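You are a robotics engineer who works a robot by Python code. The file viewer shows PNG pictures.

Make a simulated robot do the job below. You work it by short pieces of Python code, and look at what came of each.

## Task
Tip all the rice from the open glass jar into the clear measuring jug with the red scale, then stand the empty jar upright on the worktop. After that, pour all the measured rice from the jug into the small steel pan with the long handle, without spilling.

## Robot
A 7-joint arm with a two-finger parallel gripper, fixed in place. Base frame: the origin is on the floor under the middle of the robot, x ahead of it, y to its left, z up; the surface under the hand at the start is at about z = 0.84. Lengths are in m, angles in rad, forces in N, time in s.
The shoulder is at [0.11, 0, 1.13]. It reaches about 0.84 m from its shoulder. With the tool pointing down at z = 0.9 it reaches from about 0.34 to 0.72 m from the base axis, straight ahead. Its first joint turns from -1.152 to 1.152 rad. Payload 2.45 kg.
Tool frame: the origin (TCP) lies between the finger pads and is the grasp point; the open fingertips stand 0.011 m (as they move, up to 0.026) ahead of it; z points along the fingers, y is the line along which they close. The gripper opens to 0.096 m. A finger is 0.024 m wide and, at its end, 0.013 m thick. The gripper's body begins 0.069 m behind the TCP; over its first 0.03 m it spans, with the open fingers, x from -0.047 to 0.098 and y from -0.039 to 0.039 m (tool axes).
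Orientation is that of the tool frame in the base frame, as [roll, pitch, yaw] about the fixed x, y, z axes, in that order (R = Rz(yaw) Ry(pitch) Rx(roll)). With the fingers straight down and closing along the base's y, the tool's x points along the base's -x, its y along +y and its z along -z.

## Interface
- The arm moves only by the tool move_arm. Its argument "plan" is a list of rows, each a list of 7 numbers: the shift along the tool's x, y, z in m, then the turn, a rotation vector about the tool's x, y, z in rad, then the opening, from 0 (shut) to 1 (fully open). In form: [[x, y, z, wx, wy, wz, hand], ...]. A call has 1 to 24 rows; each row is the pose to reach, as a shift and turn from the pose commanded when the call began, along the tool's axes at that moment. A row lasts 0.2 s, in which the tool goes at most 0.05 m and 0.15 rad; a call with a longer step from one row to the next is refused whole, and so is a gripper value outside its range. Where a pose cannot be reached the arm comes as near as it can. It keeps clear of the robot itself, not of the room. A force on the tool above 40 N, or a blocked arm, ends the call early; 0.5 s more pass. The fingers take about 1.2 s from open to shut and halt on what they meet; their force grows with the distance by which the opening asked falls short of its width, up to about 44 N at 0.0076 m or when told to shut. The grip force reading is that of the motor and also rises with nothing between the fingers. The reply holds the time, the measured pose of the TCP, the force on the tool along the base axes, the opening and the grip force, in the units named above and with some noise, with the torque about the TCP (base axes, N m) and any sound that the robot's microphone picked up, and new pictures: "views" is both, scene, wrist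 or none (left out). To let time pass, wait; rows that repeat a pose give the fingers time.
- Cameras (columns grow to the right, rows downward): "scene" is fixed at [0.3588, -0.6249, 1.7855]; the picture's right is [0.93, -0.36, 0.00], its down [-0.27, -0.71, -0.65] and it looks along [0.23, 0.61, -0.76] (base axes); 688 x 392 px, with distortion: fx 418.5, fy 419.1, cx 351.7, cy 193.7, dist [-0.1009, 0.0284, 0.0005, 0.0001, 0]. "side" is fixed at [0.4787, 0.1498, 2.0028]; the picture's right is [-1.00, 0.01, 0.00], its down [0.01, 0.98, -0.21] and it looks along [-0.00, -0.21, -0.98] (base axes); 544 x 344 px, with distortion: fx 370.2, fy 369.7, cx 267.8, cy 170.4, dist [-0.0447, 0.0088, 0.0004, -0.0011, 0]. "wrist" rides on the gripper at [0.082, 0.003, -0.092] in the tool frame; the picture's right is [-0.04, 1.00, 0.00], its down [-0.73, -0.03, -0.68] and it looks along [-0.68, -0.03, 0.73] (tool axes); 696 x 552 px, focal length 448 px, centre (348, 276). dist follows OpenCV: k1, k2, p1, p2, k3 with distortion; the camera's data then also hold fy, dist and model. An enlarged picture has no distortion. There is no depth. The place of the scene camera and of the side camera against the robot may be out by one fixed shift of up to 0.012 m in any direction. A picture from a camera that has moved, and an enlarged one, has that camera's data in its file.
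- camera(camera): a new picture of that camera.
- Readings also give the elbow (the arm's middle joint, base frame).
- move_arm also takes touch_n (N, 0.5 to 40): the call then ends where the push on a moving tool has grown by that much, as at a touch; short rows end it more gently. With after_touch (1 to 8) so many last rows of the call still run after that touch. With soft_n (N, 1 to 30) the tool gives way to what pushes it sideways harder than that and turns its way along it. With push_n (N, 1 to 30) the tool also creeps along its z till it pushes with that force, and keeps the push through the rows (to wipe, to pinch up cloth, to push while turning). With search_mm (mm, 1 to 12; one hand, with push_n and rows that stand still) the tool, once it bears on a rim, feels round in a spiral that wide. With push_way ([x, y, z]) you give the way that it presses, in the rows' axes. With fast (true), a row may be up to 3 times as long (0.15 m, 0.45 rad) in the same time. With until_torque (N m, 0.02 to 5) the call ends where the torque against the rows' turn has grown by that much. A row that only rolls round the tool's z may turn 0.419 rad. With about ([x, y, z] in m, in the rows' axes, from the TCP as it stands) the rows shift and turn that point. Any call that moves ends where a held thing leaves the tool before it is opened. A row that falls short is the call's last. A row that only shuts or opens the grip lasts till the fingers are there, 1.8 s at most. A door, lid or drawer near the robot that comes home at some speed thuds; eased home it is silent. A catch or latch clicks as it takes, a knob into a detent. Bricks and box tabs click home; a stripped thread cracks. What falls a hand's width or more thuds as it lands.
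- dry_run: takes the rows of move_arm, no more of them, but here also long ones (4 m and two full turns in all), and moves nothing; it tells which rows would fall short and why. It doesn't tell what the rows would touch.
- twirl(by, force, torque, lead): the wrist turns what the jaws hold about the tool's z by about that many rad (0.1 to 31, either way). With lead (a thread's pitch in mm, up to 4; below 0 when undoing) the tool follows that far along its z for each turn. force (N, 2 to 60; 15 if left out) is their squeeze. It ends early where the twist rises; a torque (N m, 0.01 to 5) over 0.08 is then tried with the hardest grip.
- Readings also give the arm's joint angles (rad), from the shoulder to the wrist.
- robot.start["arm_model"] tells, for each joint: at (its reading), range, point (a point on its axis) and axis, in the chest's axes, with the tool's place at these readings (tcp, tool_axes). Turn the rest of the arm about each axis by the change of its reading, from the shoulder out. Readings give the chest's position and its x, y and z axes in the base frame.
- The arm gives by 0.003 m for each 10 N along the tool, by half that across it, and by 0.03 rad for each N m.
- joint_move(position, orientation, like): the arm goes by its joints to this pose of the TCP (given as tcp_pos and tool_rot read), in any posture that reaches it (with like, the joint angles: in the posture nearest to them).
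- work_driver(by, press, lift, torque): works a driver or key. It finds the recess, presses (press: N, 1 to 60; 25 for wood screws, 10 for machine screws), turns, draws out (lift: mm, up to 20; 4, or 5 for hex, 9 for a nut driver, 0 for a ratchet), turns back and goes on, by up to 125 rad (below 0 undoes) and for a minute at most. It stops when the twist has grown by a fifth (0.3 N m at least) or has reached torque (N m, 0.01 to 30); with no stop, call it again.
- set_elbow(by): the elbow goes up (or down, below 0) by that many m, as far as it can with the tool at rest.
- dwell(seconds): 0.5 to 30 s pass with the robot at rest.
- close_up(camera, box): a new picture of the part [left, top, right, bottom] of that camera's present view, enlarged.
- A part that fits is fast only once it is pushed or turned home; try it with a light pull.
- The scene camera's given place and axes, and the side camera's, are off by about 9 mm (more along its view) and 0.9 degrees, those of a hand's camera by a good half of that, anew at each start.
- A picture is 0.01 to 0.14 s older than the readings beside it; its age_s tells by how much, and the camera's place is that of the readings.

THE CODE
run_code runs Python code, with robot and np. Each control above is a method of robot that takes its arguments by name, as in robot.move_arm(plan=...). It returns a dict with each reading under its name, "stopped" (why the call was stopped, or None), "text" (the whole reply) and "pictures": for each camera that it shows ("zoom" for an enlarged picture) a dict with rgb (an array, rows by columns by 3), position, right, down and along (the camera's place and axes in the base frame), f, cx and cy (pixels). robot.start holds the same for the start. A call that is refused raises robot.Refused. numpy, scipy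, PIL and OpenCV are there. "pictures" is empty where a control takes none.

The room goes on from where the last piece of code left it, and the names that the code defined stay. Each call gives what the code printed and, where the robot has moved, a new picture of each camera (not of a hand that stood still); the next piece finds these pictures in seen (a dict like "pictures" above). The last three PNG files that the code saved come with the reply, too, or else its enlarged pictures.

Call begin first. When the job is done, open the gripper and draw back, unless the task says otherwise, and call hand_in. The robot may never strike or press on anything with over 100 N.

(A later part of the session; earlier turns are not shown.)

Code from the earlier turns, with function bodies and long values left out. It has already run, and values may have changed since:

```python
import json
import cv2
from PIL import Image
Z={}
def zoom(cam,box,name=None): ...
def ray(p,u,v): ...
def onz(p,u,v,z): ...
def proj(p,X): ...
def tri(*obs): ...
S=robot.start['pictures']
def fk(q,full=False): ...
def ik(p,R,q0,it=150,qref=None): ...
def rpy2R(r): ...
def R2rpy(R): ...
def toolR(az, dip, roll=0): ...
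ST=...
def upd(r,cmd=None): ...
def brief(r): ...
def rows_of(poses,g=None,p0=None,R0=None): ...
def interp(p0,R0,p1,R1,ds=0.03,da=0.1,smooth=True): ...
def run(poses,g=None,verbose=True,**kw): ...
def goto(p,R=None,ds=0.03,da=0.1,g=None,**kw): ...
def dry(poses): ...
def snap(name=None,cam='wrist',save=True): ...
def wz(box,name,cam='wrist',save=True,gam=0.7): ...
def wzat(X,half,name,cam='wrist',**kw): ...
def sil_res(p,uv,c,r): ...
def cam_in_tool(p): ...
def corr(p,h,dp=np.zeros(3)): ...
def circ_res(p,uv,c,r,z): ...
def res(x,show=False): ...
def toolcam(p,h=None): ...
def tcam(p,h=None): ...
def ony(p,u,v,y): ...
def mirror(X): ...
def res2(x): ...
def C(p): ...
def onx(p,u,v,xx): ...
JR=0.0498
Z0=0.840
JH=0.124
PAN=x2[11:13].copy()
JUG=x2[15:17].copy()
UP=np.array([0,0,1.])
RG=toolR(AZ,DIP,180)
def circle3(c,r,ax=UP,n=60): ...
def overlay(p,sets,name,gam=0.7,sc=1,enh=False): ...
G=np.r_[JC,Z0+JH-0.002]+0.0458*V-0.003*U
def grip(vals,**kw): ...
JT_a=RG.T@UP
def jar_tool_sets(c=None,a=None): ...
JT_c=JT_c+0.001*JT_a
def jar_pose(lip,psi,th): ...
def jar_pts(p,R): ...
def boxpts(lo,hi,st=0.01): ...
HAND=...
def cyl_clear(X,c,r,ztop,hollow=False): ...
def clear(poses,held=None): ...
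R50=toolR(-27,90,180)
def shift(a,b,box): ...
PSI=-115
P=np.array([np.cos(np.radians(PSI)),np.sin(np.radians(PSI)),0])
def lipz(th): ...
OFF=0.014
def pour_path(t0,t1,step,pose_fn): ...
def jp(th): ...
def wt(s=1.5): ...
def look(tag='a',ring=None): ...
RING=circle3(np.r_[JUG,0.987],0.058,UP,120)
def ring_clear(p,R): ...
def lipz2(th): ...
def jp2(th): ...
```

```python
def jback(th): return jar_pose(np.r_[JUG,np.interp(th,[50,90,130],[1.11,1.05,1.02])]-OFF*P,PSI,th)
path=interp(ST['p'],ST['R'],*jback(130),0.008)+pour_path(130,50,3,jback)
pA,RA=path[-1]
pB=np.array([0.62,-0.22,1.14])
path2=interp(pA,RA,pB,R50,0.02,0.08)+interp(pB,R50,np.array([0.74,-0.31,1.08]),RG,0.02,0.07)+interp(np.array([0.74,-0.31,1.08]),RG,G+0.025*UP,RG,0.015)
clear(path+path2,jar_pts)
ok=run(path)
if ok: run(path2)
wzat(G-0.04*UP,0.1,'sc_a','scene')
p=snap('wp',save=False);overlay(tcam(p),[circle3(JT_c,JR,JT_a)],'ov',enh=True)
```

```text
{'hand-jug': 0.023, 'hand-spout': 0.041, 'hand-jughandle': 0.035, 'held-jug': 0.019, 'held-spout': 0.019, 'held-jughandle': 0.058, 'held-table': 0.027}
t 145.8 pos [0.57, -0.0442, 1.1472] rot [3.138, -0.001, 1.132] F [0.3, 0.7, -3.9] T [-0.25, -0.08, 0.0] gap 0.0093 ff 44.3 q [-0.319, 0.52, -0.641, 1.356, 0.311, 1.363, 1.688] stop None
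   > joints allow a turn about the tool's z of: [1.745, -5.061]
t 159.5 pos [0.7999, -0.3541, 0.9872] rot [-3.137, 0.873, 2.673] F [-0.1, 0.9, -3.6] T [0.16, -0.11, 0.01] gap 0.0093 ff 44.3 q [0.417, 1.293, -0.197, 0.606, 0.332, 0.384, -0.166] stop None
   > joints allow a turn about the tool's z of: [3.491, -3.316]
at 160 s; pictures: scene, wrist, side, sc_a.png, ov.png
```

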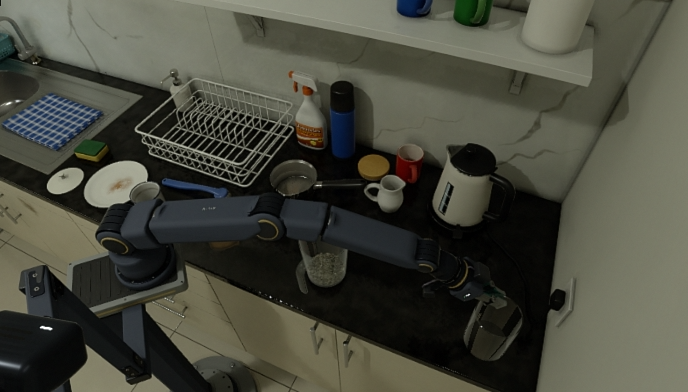

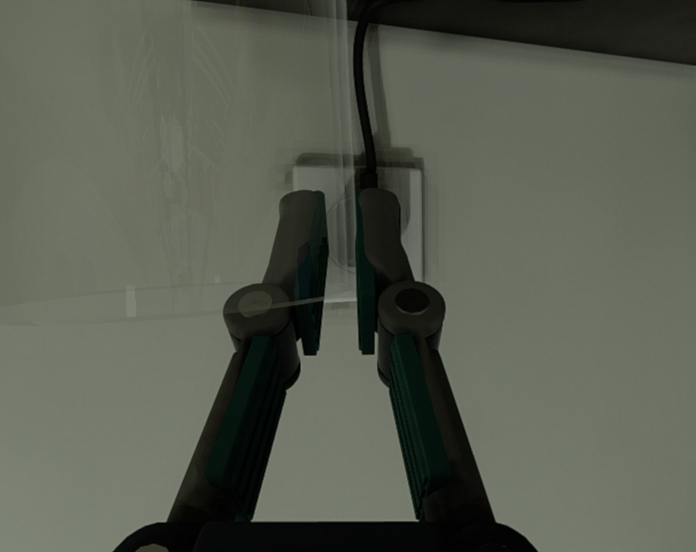

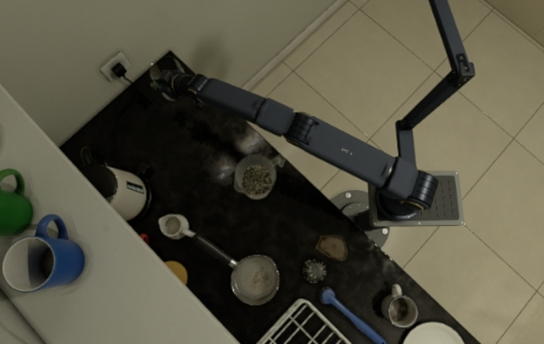

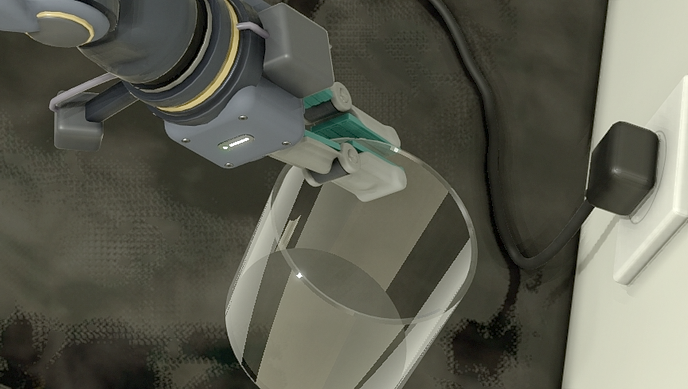

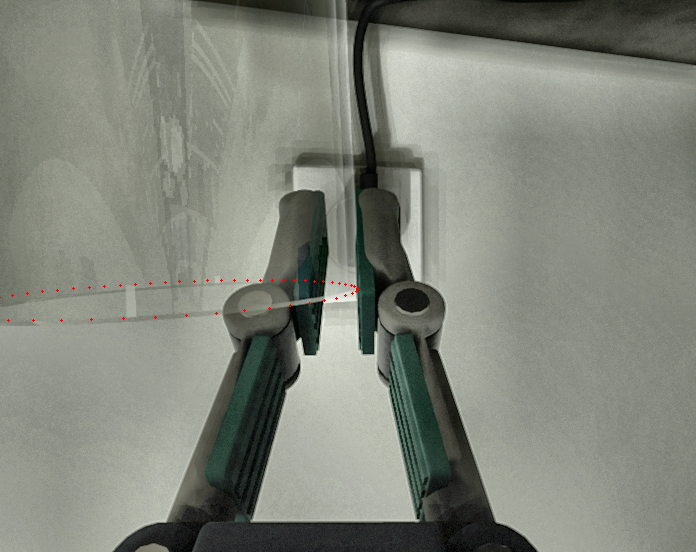

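```python
goto(G+0.005*UP,RG,ds=0.005,verbose=False)
goto(G-0.004*UP,RG,ds=0.001,touch_n=3.0)
wt(1.5);print(ST['mp'],G)
```

```text
!! off 0.0048 0.005
t 164.3 pos [0.7984, -0.3545, 0.9623] rot [-3.137, 0.877, 2.673] F [0.8, 0.3, -2.7] T [0.13, -0.07, 0.02] gap 0.0093 ff 43.6 q [0.422, 1.339, -0.185, 0.597, 0.332, 0.346, -0.173] stop stopped in row 12: the force on the tool changed by as much as was asked; the commanded pose now lies on the row's line, as far along as the tool got
   > joints allow a turn about the tool's z of: [3.491, -3.316]
   > stopped in row 12: the force on the tool changed by as much as was asked; the commanded pose now lies on the row's line, as far along as the tool got
t 165.8 ['mean force: [0.08, -0.18, -3.42]'] T [0.18, -0.04, 0.0] gap 0.0093 q [0.422, 1.333, -0.183, 0.609, 0.333, 0.339, -0.176]
[ 0.7991 -0.3527  0.9613] [ 0.7989 -0.3524  0.962 ]
at 166 s; pictures: scene, wrist, side
```

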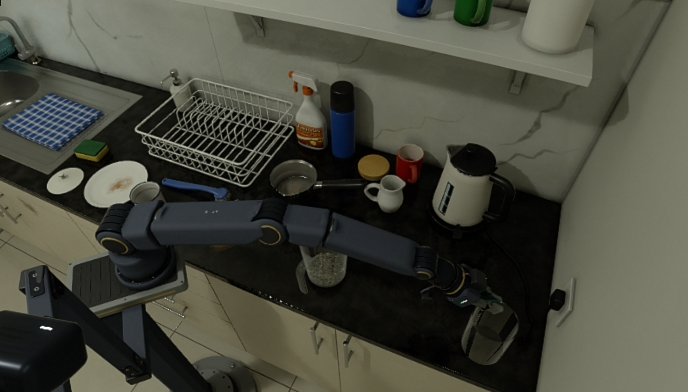

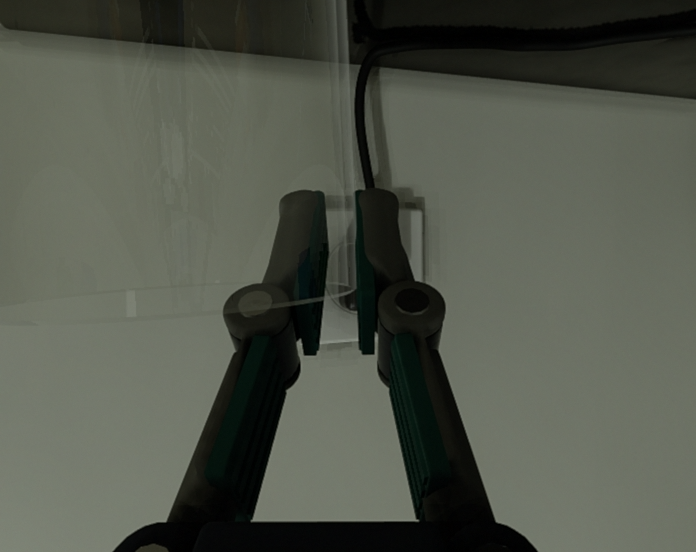

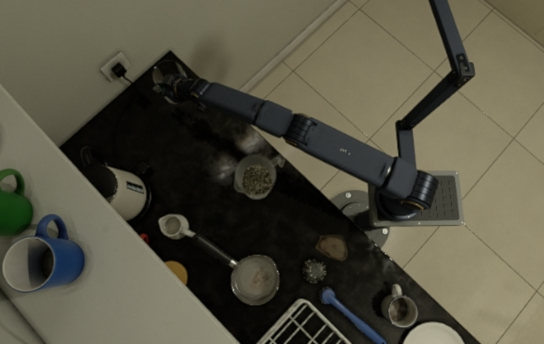

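```python
goto(ST['p']-0.001*UP,ds=0.0005,verbose=False);wt(1)
grip([0.05,0.08,0.11,0.16,0.24,0.33])
goto(ST['p']+0.05*UP,ds=0.008,touch_n=4)
goto([0.68,-0.30,1.10],toolR(-27,65,180),ds=0.02)
wz([430,270,560,380],'sc_jar2','scene')
wz([260,200,390,310],'sc_jug2','scene')
```

```text
t 167.6 ['mean force: [0.06, -0.11, -0.93]'] T [0.16, -0.07, 0.03] gap 0.0093 q [0.422, 1.333, -0.183, 0.607, 0.333, 0.339, -0.176]
t 170.0 pos [0.7993, -0.352, 0.959] rot [-3.14, 0.874, 2.675] F [0.0, -0.1, 0.7] T [0.01, -0.03, 0.04] gap 0.0314 ff 0.6 q [0.421, 1.335, -0.183, 0.607, 0.332, 0.339, -0.175] stop None
   > mean force: [-0.39, -0.3, 0.14]
   > joints allow a turn about the tool's z of: [3.491, -3.316]
t 172.7 pos [0.7977, -0.3536, 1.0099] rot [-3.139, 0.874, 2.675] F [-0.3, -0.1, -0.5] T [0.0, 0.0, -0.01] gap 0.0313 ff 0.1 q [0.417, 1.255, -0.201, 0.607, 0.321, 0.421, -0.155] stop None
   > joints allow a turn about the tool's z of: [3.316, -3.316]
t 175.4 pos [0.679, -0.3005, 1.0989] rot [3.136, 0.429, 2.669] F [-0.3, 0.3, 0.3] T [0.02, 0.01, -0.01] gap 0.0313 ff 0.0 q [0.379, 0.843, -0.244, 0.937, 0.246, 0.955, -0.131] stop None
   > joints allow a turn about the tool's z of: [3.316, -3.142]
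at 175 s; pictures: scene, wrist, side, sc_jar2.png, sc_jug2.png
```

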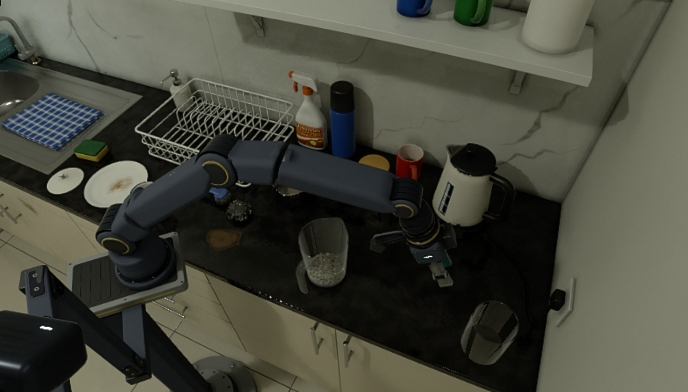

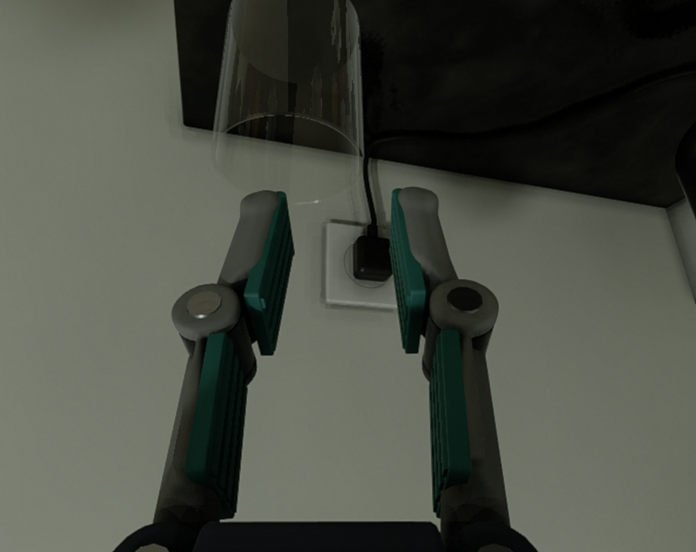

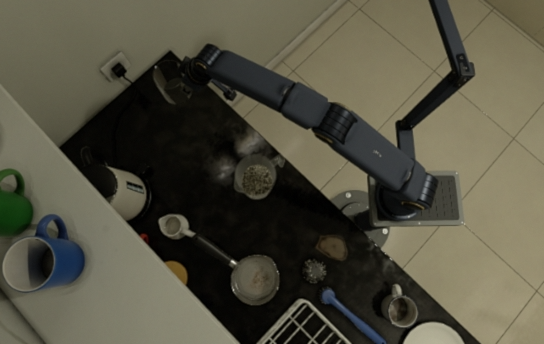

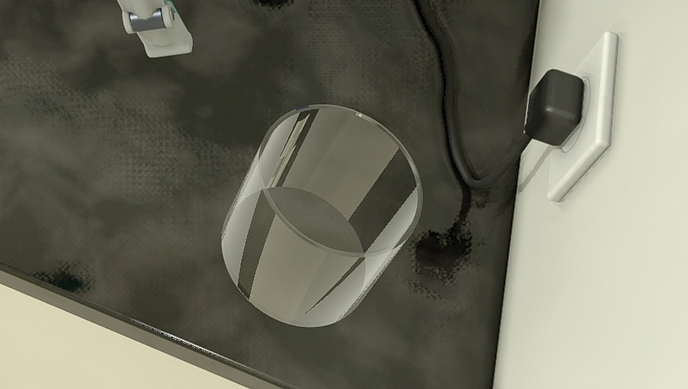

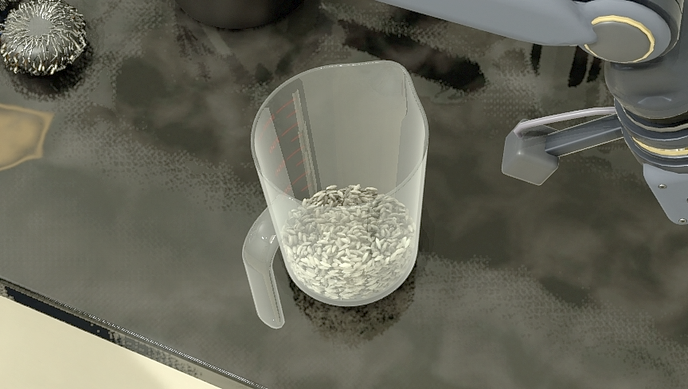

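```python
HA=35.7;a=np.radians(HA);HU=np.array([np.cos(a),np.sin(a),0]);HV=np.array([-np.sin(a),np.cos(a),0])
def rectify(p,org,e1,e2,r1,r2,res=0.0003,grid=0.02):
    s=np.arange(r1[0],r1[1],res);t=np.arange(r2[1],r2[0],-res)
    Sg,Tg=np.meshgrid(s,t);X=org+Sg[...,None]*e1+Tg[...,None]*e2
    c=X-p['position'];d=c@p['along'];mx=(c@p['right'])/d*p['f']+p['cx'];my=(c@p['down'])/d*p['f']+p['cy']
    im=cv2.remap((255*(p['rgb']/255.)**0.7).astype(np.uint8),mx.astype(np.float32),my.astype(np.float32),cv2.INTER_LINEAR)
    for g in np.arange(np.ceil(r1[0]/grid)*grid,r1[1],grid):
        u=int((g-r1[0])/res);im[::4,min(u,im.shape[1]-1)]=(255,255,0);cv2.putText(im,'%d'%round(g*1000),(u+2,12),0,0.4,(255,255,0))
    for g in np.arange(np.ceil(r2[0]/grid)*grid,r2[1],grid):
        v=int((r2[1]-g)/res);im[min(v,im.shape[0]-1),::4]=(255,255,0);cv2.putText(im,'%d'%round(g*1000),(2,v-2),0,0.4,(255,255,0))
    return im
org=np.r_[JUG,Z0]
ims=[rectify(C(Z[k]),org,HU,UP,(-0.12,0.09),(-0.005,0.165)) for k in('g6','g4')]
Image.fromarray(np.hstack(ims)).save('prof.png')
Image.fromarray(rectify(C(Z['g5']),org-0.095*HU,HV,UP,(-0.06,0.06),(-0.005,0.165))).save('prof2.png')
Image.fromarray(rectify(C(Z['g5']),org+0.146*UP,HV,HU,(-0.08,0.08),(-0.08,0.09))).save('prof3.png')
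```

```text
at 175 s; pictures: prof.png, prof2.png, prof3.png
```

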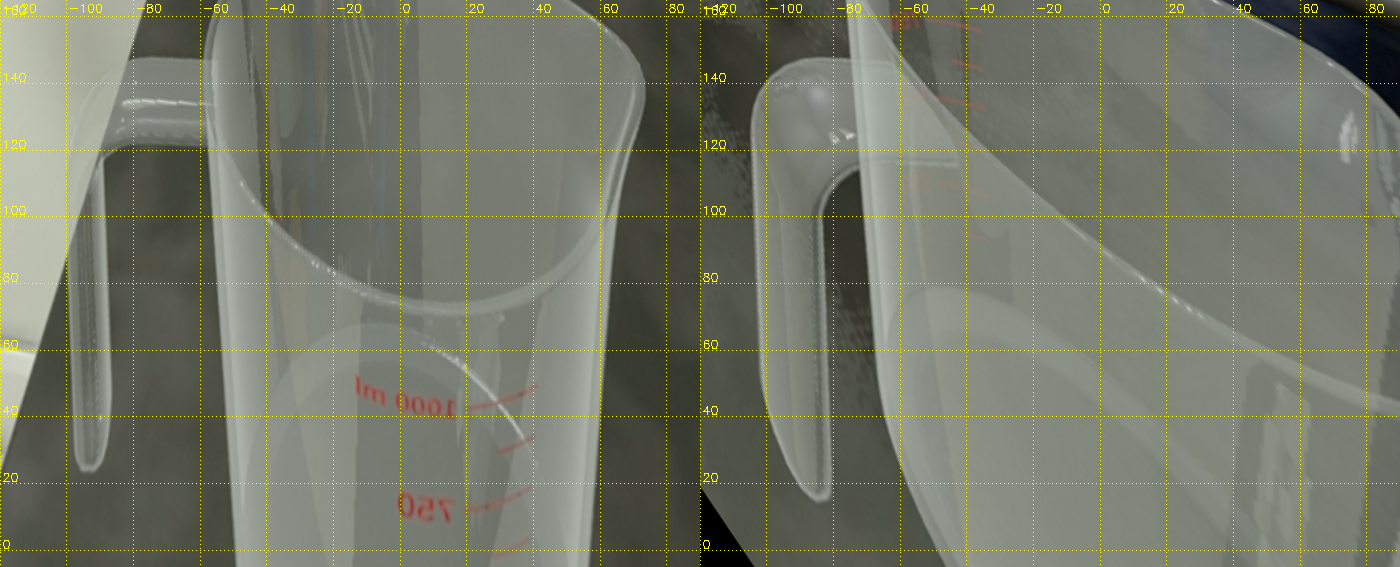

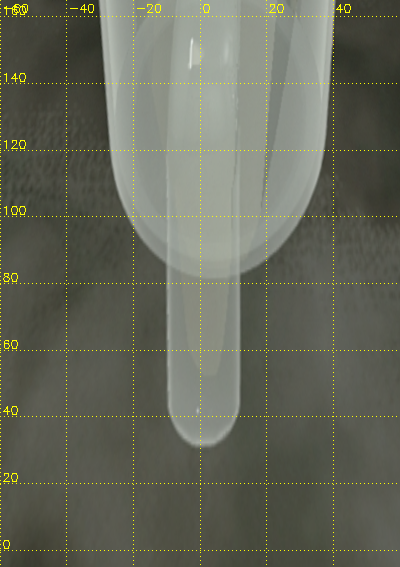

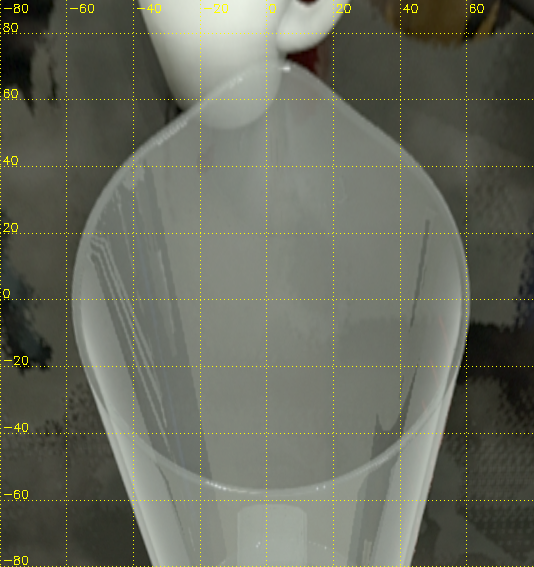

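```python
w7,w8,w9=C(Z['w7']),C(Z['w8']),C(Z['w9'])
print('spray collar',tri((w7,393,497),(w8,213,493)))
print('trigger tip',tri((w7,433,481),(w8,250,490),(w9,655,425)))
print('spray label centre',tri((w7,385,375),(w8,240,372)))
print('thermos seam',tri((w7,281,468),(w8,132,422),(w9,469,432)))
print('thermos top',onz(w9,480,500,1.1))
print('rack corner top',tri((w7,508,212),(w8,487,343)))
print('rack corner low',tri((w7,485,150),(w8,465,279)))
print('pan handle end',tri((w8,98,137),(w9,259,353)))
print('pan handle root',tri((w7,240,240),(w8,265,203),(w9,308,265)))
print('creamer mouth',tri((w7,42,308),(w9,238,386),(C(Z['w0']),461,260)))
print('pan spout',tri((C(Z['p7']),235,109),(C(Z['p8']),505,152),(C(Z['p9']),103,228)))
for z in (1.05,1.1,1.15): print(z,onz(S['scene'],303,75,z),onz(S['scene'],343,86,z))
```

```text
spray collar (array([0.6314, 0.4173, 1.0545]), [0.0001, 0.0001])
trigger tip (array([0.6025, 0.446 , 1.0509]), [0.0114, 0.0109, 0.0223])
spray label centre (array([0.6299, 0.4142, 0.9126]), [0.0005, 0.0005])
thermos seam (array([0.6968, 0.3258, 1.0311]), [0.0029, 0.0021, 0.0019])
thermos top [0.6836 0.3224 1.1   ]
rack corner top (array([0.3754, 0.2691, 0.9681]), [0.0001, 0.0001])
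rack corner low (array([0.3757, 0.2771, 0.8717]), [0.0016, 0.0016])
pan handle end (array([0.694 , 0.1024, 0.9319]), [0.0013, 0.0013])
pan handle root (array([0.5829, 0.1689, 0.903 ]), [0.0029, 0.0013, 0.0017])
creamer mouth (array([0.7583, 0.065 , 0.9357]), [0.0014, 0.0008, 0.0007])
pan spout (array([0.4671, 0.16  , 0.9166]), [0.0014, 0.0017, 0.002])
1.05 [0.6174 0.4804 1.05  ] [0.7134 0.3796 1.05  ]
1.1 [0.5998 0.4052 1.1   ] [0.6893 0.3113 1.1   ]
1.15 [0.5822 0.3301 1.15  ] [0.6652 0.243  1.15  ]
at 175 s; pictures: none, as the robot has not moved
```

```python
print('shelf corner',tri((C(Z['wclosed']),623,408),(S['scene'],590,84)),tri((C(Z['wclosed']),623,390),(S['scene'],591,69)))
D0=50
RH=toolR(HA,D0,180)
GH=org-0.093*HU+0.0005*HV+0.080*UP-0.002*RH[:,2]
def jug_local():
    pts=[]
    for h in np.linspace(0,0.147,22):
        th=np.linspace(-np.pi,np.pi,60,endpoint=False)
        r=0.049+0.010*h/0.147+0.015*np.clip((h-0.09)/0.055,0,1)**1.6*np.clip(1-np.abs(th)/0.7,0,1)
        pts.append(np.stack([r*np.cos(th),r*np.sin(th),np.full_like(th,h)],1))
    pts.append(boxpts([-0.099,-0.01,0.025],[-0.088,0.01,0.14]))
    return np.vstack(pts)
JL=jug_local();BJ=np.stack([HU,HV,UP],1)
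def set_jug_grip(gp,gR):
    global JUGT,SPT,JGR,JGO
    JUGT=(JL@BJ.T+org-gp)@gR;SPT=gR.T@(org+0.073*HU+0.002*HV+0.143*UP-gp);JGR=gR.T@BJ;JGO=gR.T@(org-gp)
set_jug_grip(GH,RH)
def jug_pts(p,R): return JUGT@R.T+p
def jug_pose(sp,psi,th):
    R=toolR(psi,D0+th,180);return np.array(sp)-R@SPT,R
def seg_clear(X,a,b,r):
    a=np.array(a);b=np.array(b);t=np.clip((X-a)@(b-a)/((b-a)@(b-a)),0,1)
    return np.linalg.norm(X-a-t[:,None]*(b-a),axis=1).min()-r
def box45(X,lo,hi):
    Y=np.stack([(X[:,0]+X[:,1])/2**.5,(X[:,1]-X[:,0])/2**.5,X[:,2]],1)
    return np.linalg.norm(np.maximum(np.maximum(lo-Y,Y-hi),0),axis=1).min()
def env_clear(X):
    return {'pan':cyl_clear(X,PAN,0.069,0.912,True),'panhandle':seg_clear(X,[0.575,0.175,0.903],[0.694,0.102,0.93],0.013),
     'creamer':cyl_clear(X,np.array([0.745,0.075]),0.045,0.94),'thermos':cyl_clear(X,np.array([0.692,0.324]),0.04,1.11),
     'spray':seg_clear(X,[0.62,0.428,0.85],[0.62,0.428,1.08],0.055),'table':X[:,2].min()-Z0,
     'rack':box45(X,np.array([0.63/2**.5,-0.125/2**.5,0.8]),np.array([0.8,0.5,0.975])),
     'shelf':box45(X,np.array([0.82/2**.5,-0.9,1.32]),np.array([1.0,1.0,1.7])),'kettle':cyl_clear(X,np.array([0.87,-0.02]),0.1,1.1)}
def clear2(poses,thr=0.06):
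    out={}
    for p,R in poses:
        for n,X in(('hand',HAND@R.T+p),('jug',jug_pts(p,R))):
            for k,v in env_clear(X).items(): out[n+'-'+k]=min(out.get(n+'-'+k,9),v)
    return {k:round(float(v),3) for k,v in out.items() if v<thr}
for psi in (100,115):
    P2=np.array([np.cos(np.radians(psi)),np.sin(np.radians(psi)),0]);q=np.array([-0.2,0.5,0,1.3,0,1.3,-1.5]);print('psi',psi)
    for th,z in ((40,1.04),(55,0.99),(70,0.95),(80,0.932),(90,0.918),(100,0.912),(115,0.91),(130,0.91)):
        p,R=jug_pose(np.r_[PAN,z]-0.018*P2,psi,th)
        for (pp,RR) in interp(*fk(q),p,R,0.02,0.1): q,e=ik(pp,RR,q)
        print(th,np.round(q,2),round(e,4),'wrist',np.round(fk(q,True)[2][5],3),clear2([(p,R)]))
```

```text
shelf corner (array([ 0.9784, -0.1953,  1.3693]), [0.002, 0.002]) (array([ 1.0065, -0.1802,  1.3681]), [0.0152, 0.0152])
psi 100
40 [-0.1   0.42 -0.01  1.57  0.01  1.15 -1.66] 0.0001 wrist [0.547 0.041 1.317] {}
55 [-0.32  0.44 -0.07  1.6  -0.26  1.14 -1.38] 0.0 wrist [0.534 0.117 1.301] {'jug-pan': 0.055}
70 [-0.53  0.52 -0.11  1.57 -0.48  1.23 -1.11] 0.0 wrist [0.519 0.199 1.274] {'hand-shelf': 0.021, 'jug-pan': 0.037, 'jug-panhandle': 0.047}
80 [-0.66  0.6  -0.14  1.51 -0.58  1.35 -0.99] 0.0 wrist [0.509 0.255 1.252] {'hand-shelf': 0.017, 'jug-pan': 0.029, 'jug-panhandle': 0.038}
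90 [-0.77  0.71 -0.16  1.42 -0.66  1.49 -0.9 ] 0.0 wrist [0.5   0.309 1.224] {'hand-shelf': 0.031, 'jug-pan': 0.023, 'jug-panhandle': 0.032}
100 [-0.87  0.83 -0.19  1.3  -0.72  1.65 -0.86] 0.0 wrist [0.491 0.359 1.196] {'jug-pan': 0.025, 'jug-panhandle': 0.032}
115 [-0.97  1.05 -0.23  1.05 -0.81  1.9  -0.89] 0.0 wrist [0.479 0.426 1.144] {'hand-spray': 0.048, 'jug-pan': 0.033, 'jug-panhandle': 0.037}
130 [-1.09  1.27 -0.44  0.88 -0.82  1.98 -1.01] 0.0239 wrist [0.467 0.46  1.08 ] {'hand-spray': 0.037, 'hand-rack': 0.055, 'jug-pan': 0.028, 'jug-panhandle': 0.043, 'jug-rack': 0.048}
psi 115
40 [-0.08  0.56  0.05  1.34 -0.03  1.24 -1.87] 0.0001 wrist [0.593 0.056 1.317] {'jug-panhandle': 0.042}
55 [-0.3   0.52 -0.04  1.47 -0.27  1.12 -1.63] 0.0 wrist [0.561 0.126 1.301] {'hand-shelf': 0.044, 'jug-pan': 0.055, 'jug-panhandle': 0.038}
70 [-0.54  0.54 -0.12  1.54 -0.52  1.12 -1.33] 0.0 wrist [0.525 0.201 1.274] {'hand-shelf': 0.017, 'jug-pan': 0.037, 'jug-panhandle': 0.032}
80 [-0.69  0.58 -0.17  1.55 -0.66  1.19 -1.16] 0.0 wrist [0.501 0.252 1.252] {'hand-shelf': 0.018, 'jug-pan': 0.029, 'jug-panhandle': 0.03}
90 [-0.82  0.65 -0.2   1.53 -0.76  1.29 -1.02] 0.0 wrist [0.478 0.302 1.224] {'hand-shelf': 0.036, 'jug-pan': 0.023, 'jug-panhandle': 0.026}
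100 [-0.94  0.74 -0.23  1.48 -0.83  1.43 -0.92] 0.0 wrist [0.456 0.349 1.196] {'jug-pan': 0.025, 'jug-panhandle': 0.028}
115 [-1.07  0.92 -0.27  1.35 -0.91  1.64 -0.86] 0.0 wrist [0.428 0.411 1.144] {'jug-pan': 0.033, 'jug-panhandle': 0.037}
130 [-1.09  1.11 -0.17  1.17 -1.07  1.91 -0.82] 0.0 wrist [0.405 0.459 1.078] {'hand-rack': 0.055, 'jug-pan': 0.028, 'jug-panhandle': 0.044, 'jug-rack': 0.052}
at 175 s; pictures: none, as the robot has not moved
```

```python
goto([0.56,-0.24,1.18],toolR(0,60,180),verbose=False)
goto([0.54,-0.10,1.13],toolR(30,25,180));snap('s1')
goto([0.54,-0.10,1.33],toolR(30,40,180));snap('s2')
```

```text
t 180.2 pos [0.5392, -0.0995, 1.1298] rot [3.125, 1.135, -2.636] F [-0.9, 0.2, 0.3] T [0.06, 0.01, -0.02] gap 0.0313 ff 0.1 q [0.923, 0.29, 0.311, 2.171, 1.534, 0.906, -2.349] stop None
   > joints allow a turn about the tool's z of: [5.236, -0.524]
t 182.7 pos [0.5401, -0.1005, 1.3283] rot [3.127, 0.874, -2.628] F [0.3, 0.4, -0.6] T [-0.01, 0.0, 0.02] gap 0.0313 ff 0.1 q [0.829, 0.051, 0.271, 1.557, 0.81, 1.183, -1.262] stop None
   > joints allow a turn about the tool's z of: [4.189, -1.745]
at 183 s; pictures: scene, wrist, side, s1.png, s2.png
```

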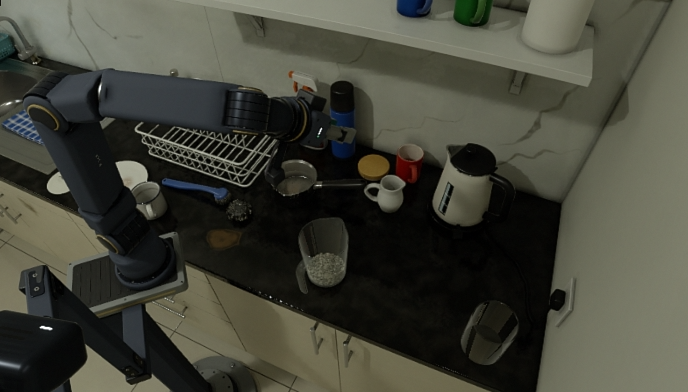

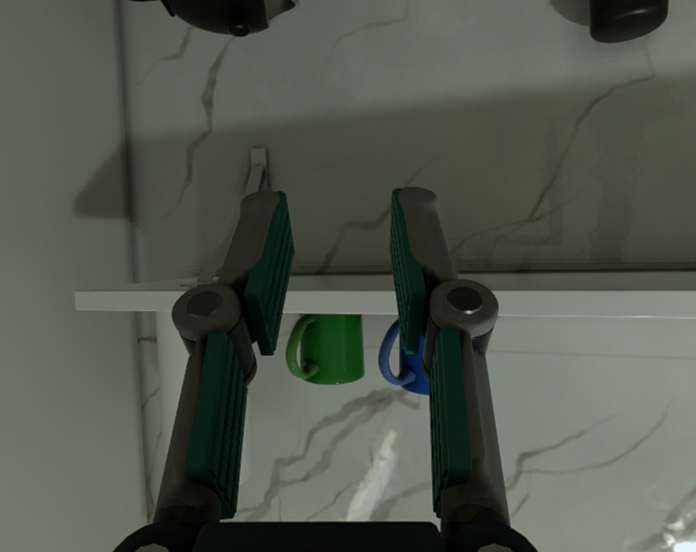

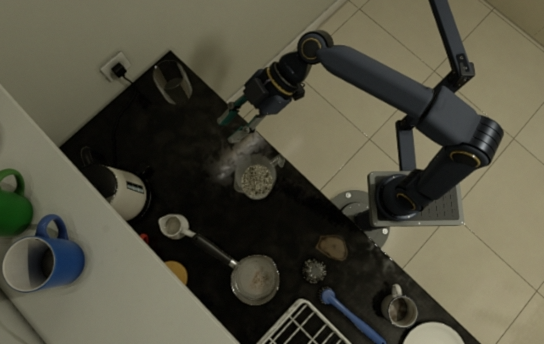

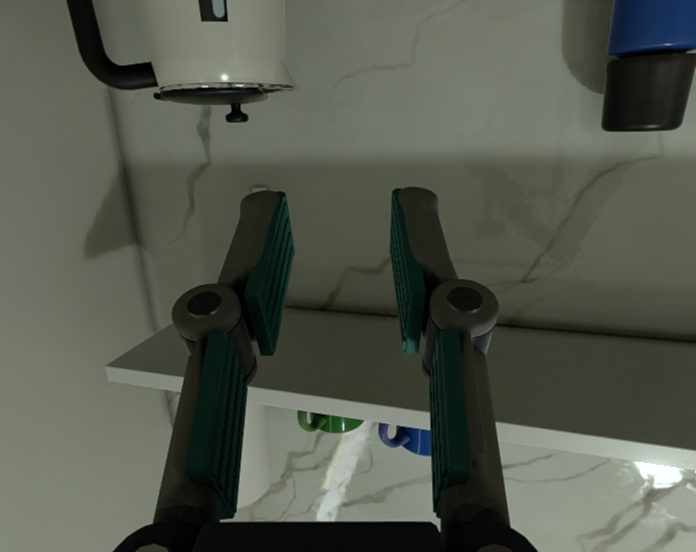

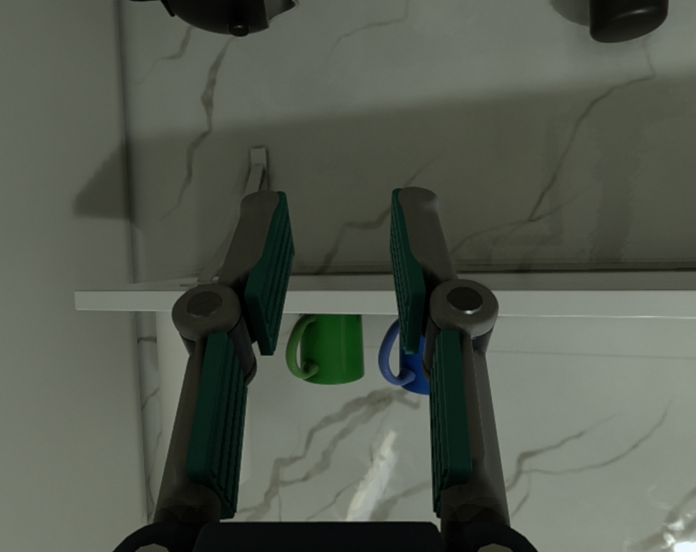

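```python
s1,s2=C(Z['s1']),C(Z['s2'])
X,e=tri((s1,106,366),(s2,75,291),(C(Z['wclosed']),623,390));print('bottom corner',X,e,X[0]+X[1])
print('top',tri((s1,107,380),(s2,76,309),(C(Z['wclosed']),623,408)))
for uv in[(400,408),(690,448)]:
    Y=onz(s1,*uv,X[2]);print(Y,Y[0]+Y[1])
print('thermos top',tri((s1,643,130),(s2,628,35)))
for z in (1.27,1.3,1.35):print('bracket',onz(S['scene'],258,25,z))
```

```text
bottom corner [ 1.0169 -0.1898  1.3621] [0.0022, 0.0003, 0.0022] 0.8270603058161924
top (array([ 1.0176, -0.1906,  1.3826]), [0.0003, 0.0009, 0.0011])
[0.7549 0.0722 1.3621] 0.8271460355445865
[0.579  0.2513 1.3621] 0.8302422646167864
thermos top (array([0.7202, 0.3488, 1.1041]), [0.0022, 0.0022])
bracket [0.4962 0.416  1.27  ]
bracket [0.4882 0.3554 1.3   ]
bracket [0.4749 0.2544 1.35  ]
at 183 s; pictures: none, as the robot has not moved
```

```python
def env_clear(X):
    return {'pan':cyl_clear(X,PAN,0.069,0.912,True),'panhandle':seg_clear(X,[0.575,0.175,0.903],[0.694,0.102,0.93],0.013),
     'creamer':cyl_clear(X,np.array([0.745,0.075]),0.045,0.94),'thermos':cyl_clear(X,np.array([0.70,0.33]),0.045,1.11),
     'spray':seg_clear(X,[0.62,0.428,0.85],[0.62,0.428,1.08],0.055),'table':X[:,2].min()-Z0,
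     'rack':box45(X,np.array([0.63/2**.5,-0.125/2**.5,0.8]),np.array([0.8,0.5,0.975])),
     'shelf':box45(X,np.array([0.825/2**.5,-0.9,1.36]),np.array([1.0,1.0,1.7])),'kettle':cyl_clear(X,np.array([0.87,-0.02]),0.1,1.1)}
PRE=GH-0.06*RH[:,2]
path=interp(ST['p'],ST['R'],PRE+0.14*UP,RH,0.025)+interp(PRE+0.14*UP,RH,PRE,RH,0.02)
clear(path);dry([(PRE+0.14*UP,RH),(PRE,RH),(GH,RH)])
run(path,g=0.55)
p=snap('wh',save=False)
overlay(C(p),[circle3(org+0.147*UP,0.059),boxpts([-0.093,-0.01,0.03],[-0.093,0.011,0.12],0.021)@BJ.T+org,circle3(org,0.049)],'ov',gam=0.6)
wzat(GH,0.12,'sc_a','scene')
```

```text
{'hand-jug': 0.049, 'hand-jughandle': 0.003}
every row is in reach
t 189.0 pos [0.401, -0.1484, 0.9673] rot [3.138, 0.702, -2.522] F [0.0, -0.1, 0.7] T [-0.01, -0.05, -0.02] gap 0.0523 ff 0.1 q [0.942, 0.466, 0.035, 2.354, 1.234, 0.738, -2.651] stop None
   > joints allow a turn about the tool's z of: [5.76, -0.349]
at 189 s; pictures: scene, wrist, side, ov.png, sc_a.png
```

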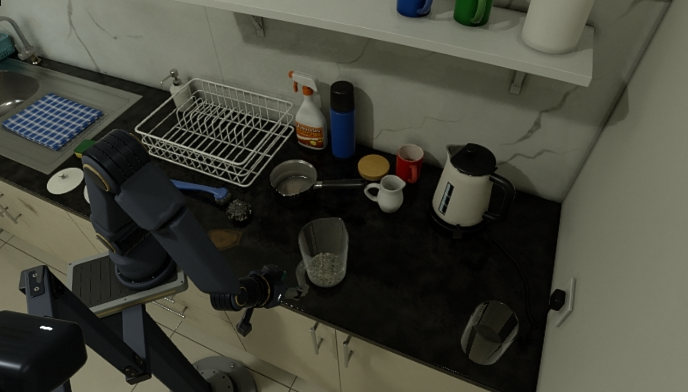

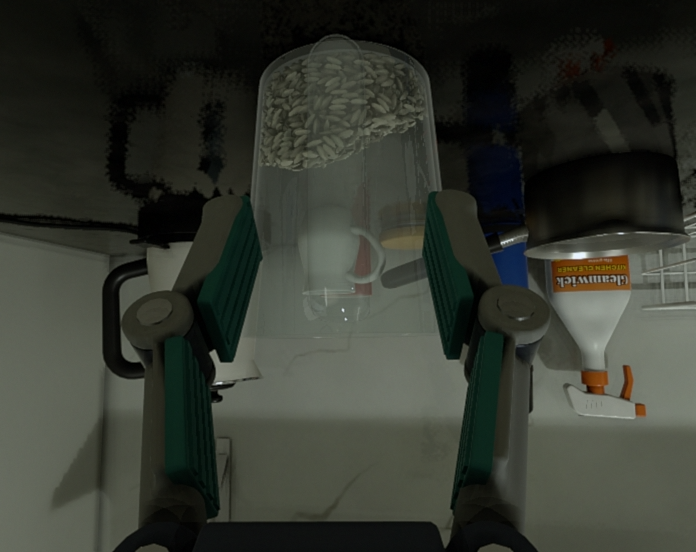

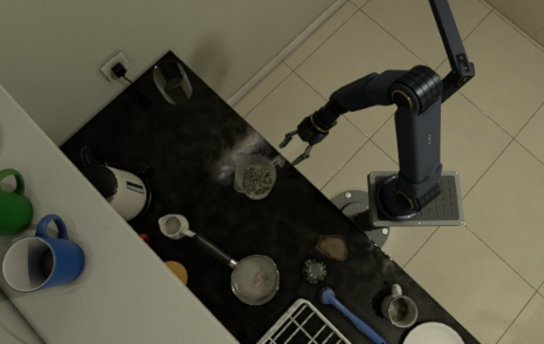

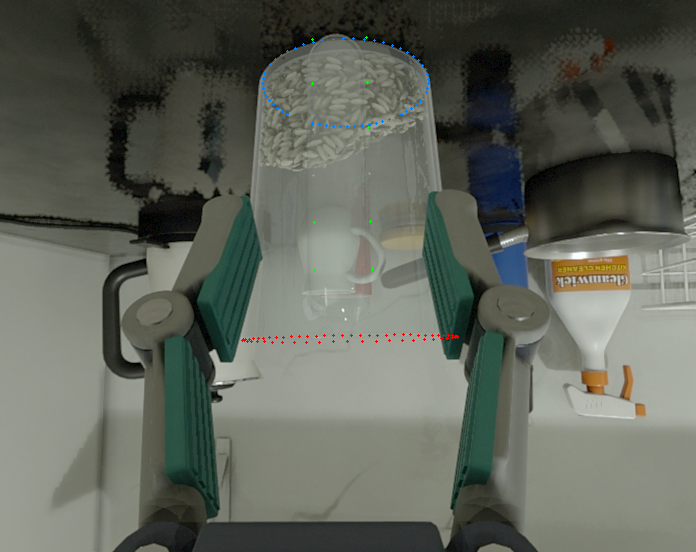

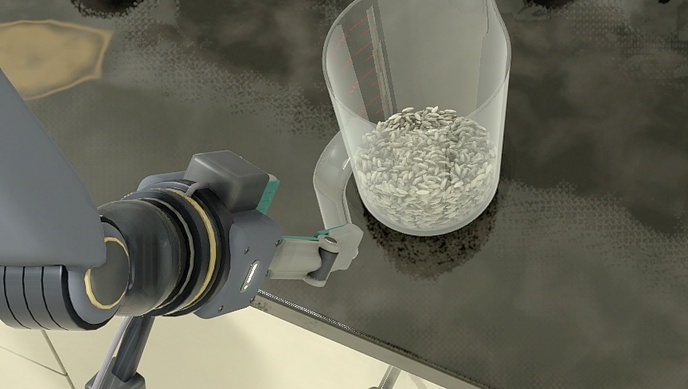

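```python
HA=36.8;a=np.radians(HA);HU=np.array([np.cos(a),np.sin(a),0]);HV=np.array([-np.sin(a),np.cos(a),0]);BJ=np.stack([HU,HV,UP],1)
RH=toolR(HA,D0,180);GH=org-0.093*HU+0.080*UP-0.002*RH[:,2]
goto(GH-0.05*RH[:,2],RH,ds=0.006,verbose=False)
goto(GH,RH,ds=0.006,touch_n=3)
p=snap('wh',save=False)
overlay(C(p),[circle3(org+0.147*UP,0.059),boxpts([-0.093,-0.0105,0.03],[-0.093,0.0105,0.12],0.0211)@BJ.T+org,circle3(org,0.049)],'ov',gam=0.6,enh=True)
wzat(GH,0.08,'sc_a','scene');wzat(GH,0.08,'sd_a','side')
```

```text
t 192.9 pos [0.4337, -0.1261, 0.9218] rot [3.138, 0.703, -2.499] F [-0.2, 0.1, 0.5] T [0.01, -0.01, 0.01] gap 0.0523 ff 0.1 q [0.89, 0.637, 0.122, 2.311, 1.442, 0.63, -2.817] stop None
   > joints allow a turn about the tool's z of: [5.76, -0.175]
at 193 s; pictures: scene, wrist, side, ov.png, sc_a.png, sd_a.png
```

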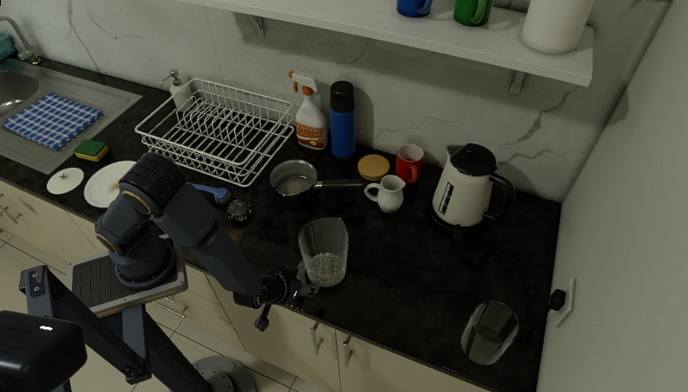

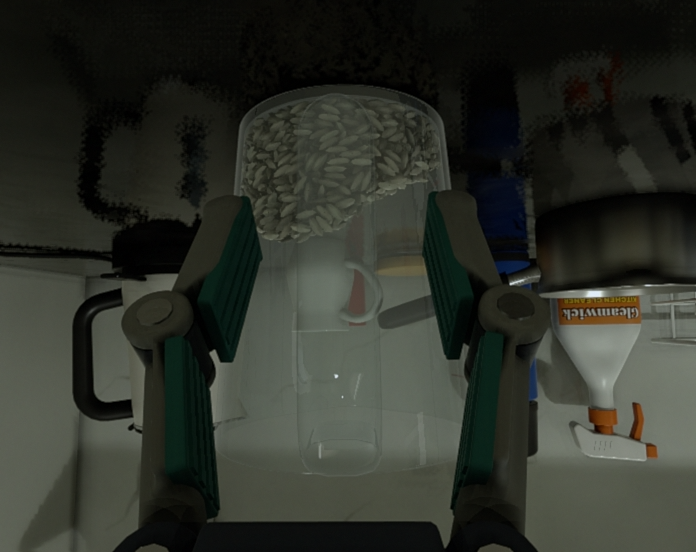

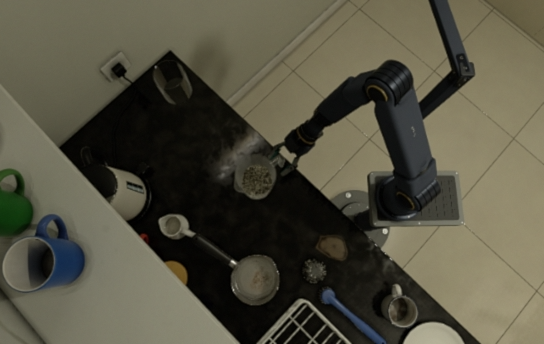

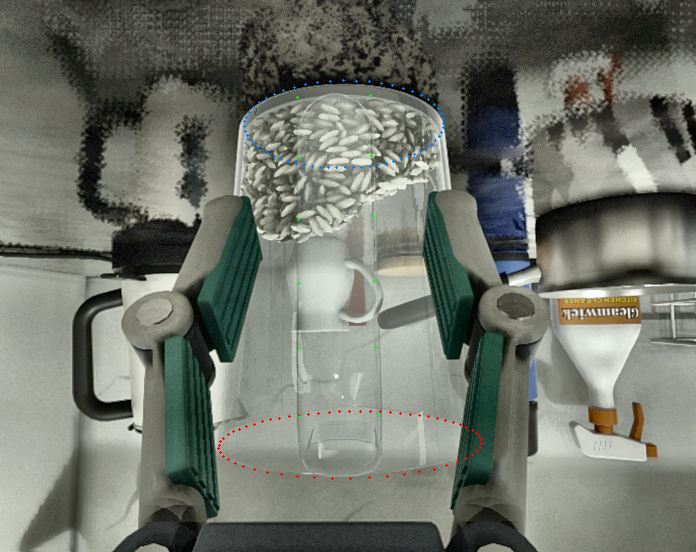

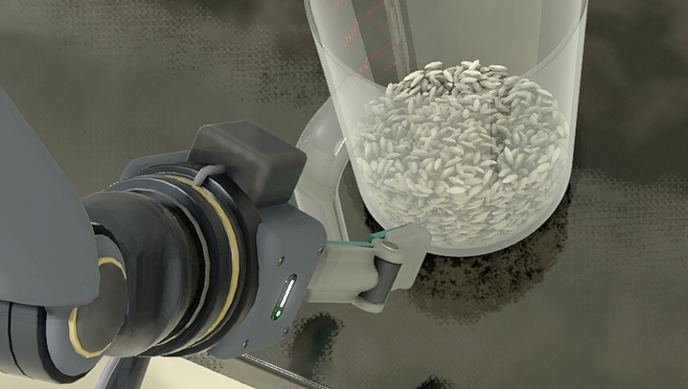

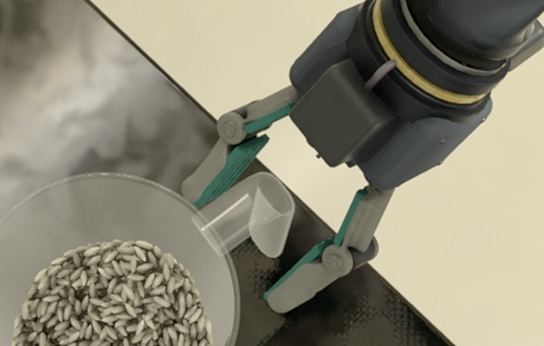

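```python
grip([0.42,0.32,0.26,0.22,0.17,0.1,0.0,0.0])
snap('wh0',save=False);gp0,gR0=ST['mp'].copy(),ST['mR'].copy()
goto(GH+0.015*UP,RH,ds=0.003);wt(2)
p=snap('wh1',save=False)
set_jug_grip(GH,RH)
def jug_sets(): return [circle3([0,0,0.147],0.059)@JGR.T+JGO,circle3([0,0,0],0.049)@JGR.T+JGO,SPT]
overlay(tcam(Z['wh0']),jug_sets(),'ov0',gam=0.6,enh=True)
overlay(tcam(p),jug_sets(),'ov',gam=0.6,enh=True)
wzat(GH+0.04*HU,0.1,'sc_a','scene')
```

```text
t 195.4 pos [0.4334, -0.1265, 0.9204] rot [3.138, 0.703, -2.499] F [-0.2, 0.7, 0.0] T [0.02, 0.04, 0.02] gap 0.0216 ff 42.6 q [0.89, 0.641, 0.122, 2.311, 1.445, 0.63, -2.822] stop None
   > mean force: [-0.01, -0.14, 0.1]
   > joints allow a turn about the tool's z of: [5.76, -0.175]
t 197.3 pos [0.4349, -0.1261, 0.9364] rot [3.137, 0.698, -2.498] F [-0.2, -0.1, -1.9] T [-0.08, 0.12, -0.02] gap 0.0216 ff 41.2 q [0.878, 0.583, 0.112, 2.316, 1.386, 0.641, -2.737] stop None
   > joints allow a turn about the tool's z of: [5.76, -0.349]
t 199.3 ['mean force: [0.0, -0.34, -2.28]'] T [-0.05, 0.11, 0.0] gap 0.0216 q [0.88, 0.585, 0.112, 2.316, 1.388, 0.642, -2.738]
at 199 s; pictures: scene, wrist, side, ov0.png, ov.png, sc_a.png
```

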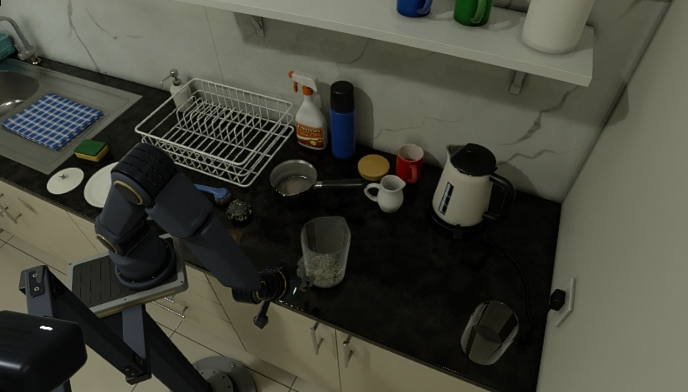

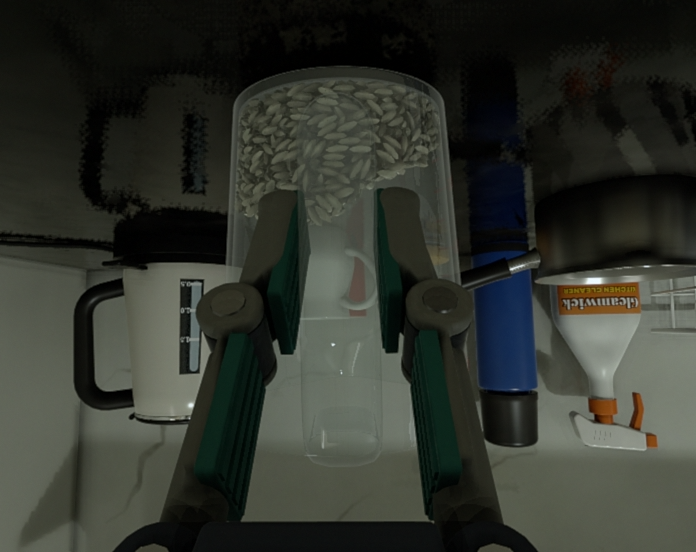

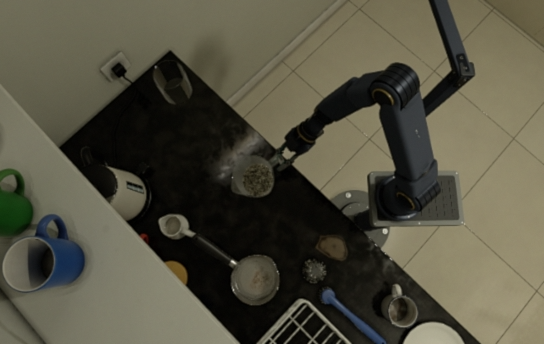

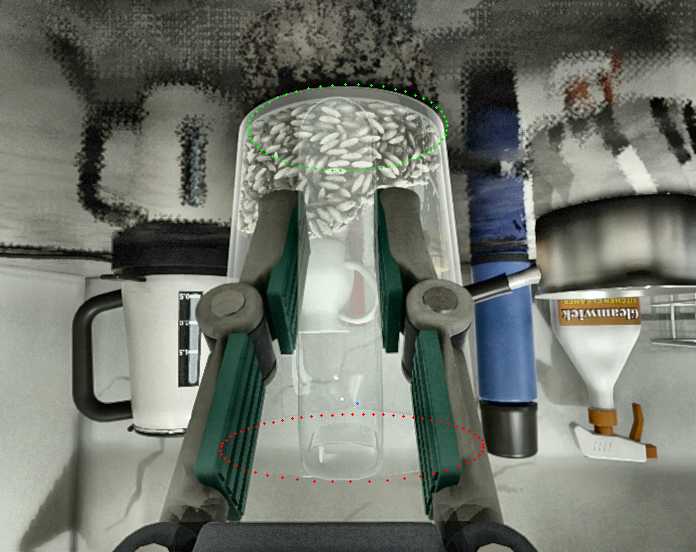

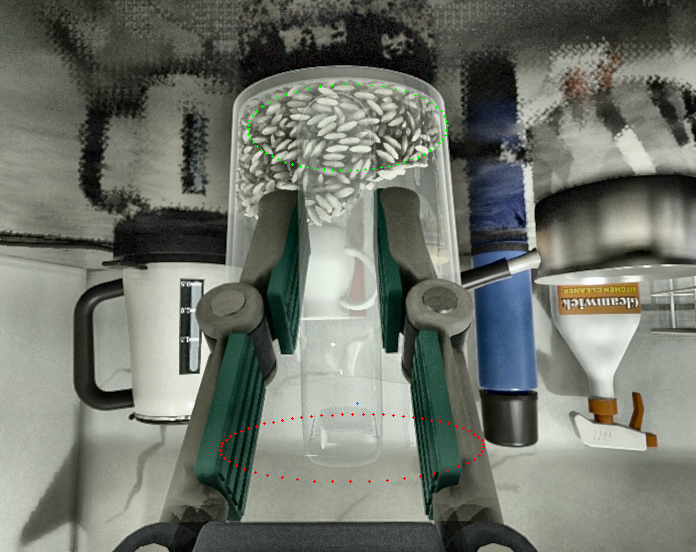

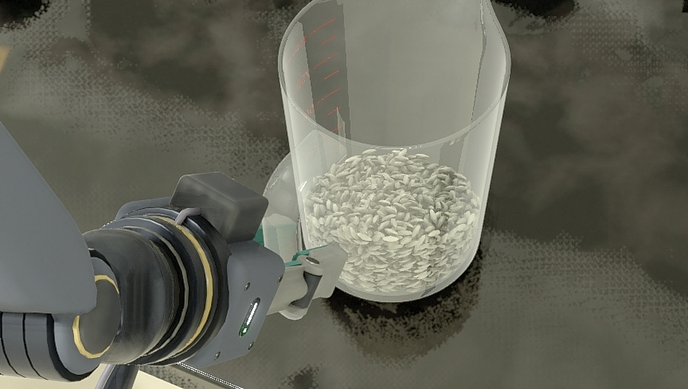

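```python
def ft(s=1.0,n=4):
    F=[];T=[]
    for i in range(n):
        r=robot.dwell(seconds=0.5);T.append(r['ft_torque'])
        m=[l for l in r['text'].split('\n') if 'mean force' in l][0];F.append(json.loads(m.split(':')[1]))
    upd(r,(ST['p'],ST['R']));return np.mean(F,0),np.mean(T,0)
F,T=ft();print('z',ST['mp'][2],F@BJ,T@BJ)
for dz in (0.011,0.007,0.003,0.0):
    goto(GH+dz*UP,RH,ds=0.001,verbose=False);F,T=ft(n=2);print('z',ST['mp'][2],F@BJ,T@BJ)
p=snap('wh2',save=False);overlay(tcam(p),jug_sets(),'ov',gam=0.6,enh=True)
```

```text
z 0.9365 [-0.2116  0.0927 -2.0625] [-0.0066  0.083   0.0025]
z 0.9333 [-1.7826 -0.2962  0.355 ] [-0.0189 -0.092  -0.01  ]
z 0.9291 [-1.2838 -0.1386 -0.04  ] [ 0.0141 -0.098  -0.025 ]
z 0.925 [-1.0977 -0.2653 -0.31  ] [ 0.0831 -0.0559  0.    ]
z 0.922 [-1.0018 -0.1622  0.105 ] [ 0.0741 -0.0679  0.015 ]
at 211 s; pictures: scene, wrist, side, ov.png
```

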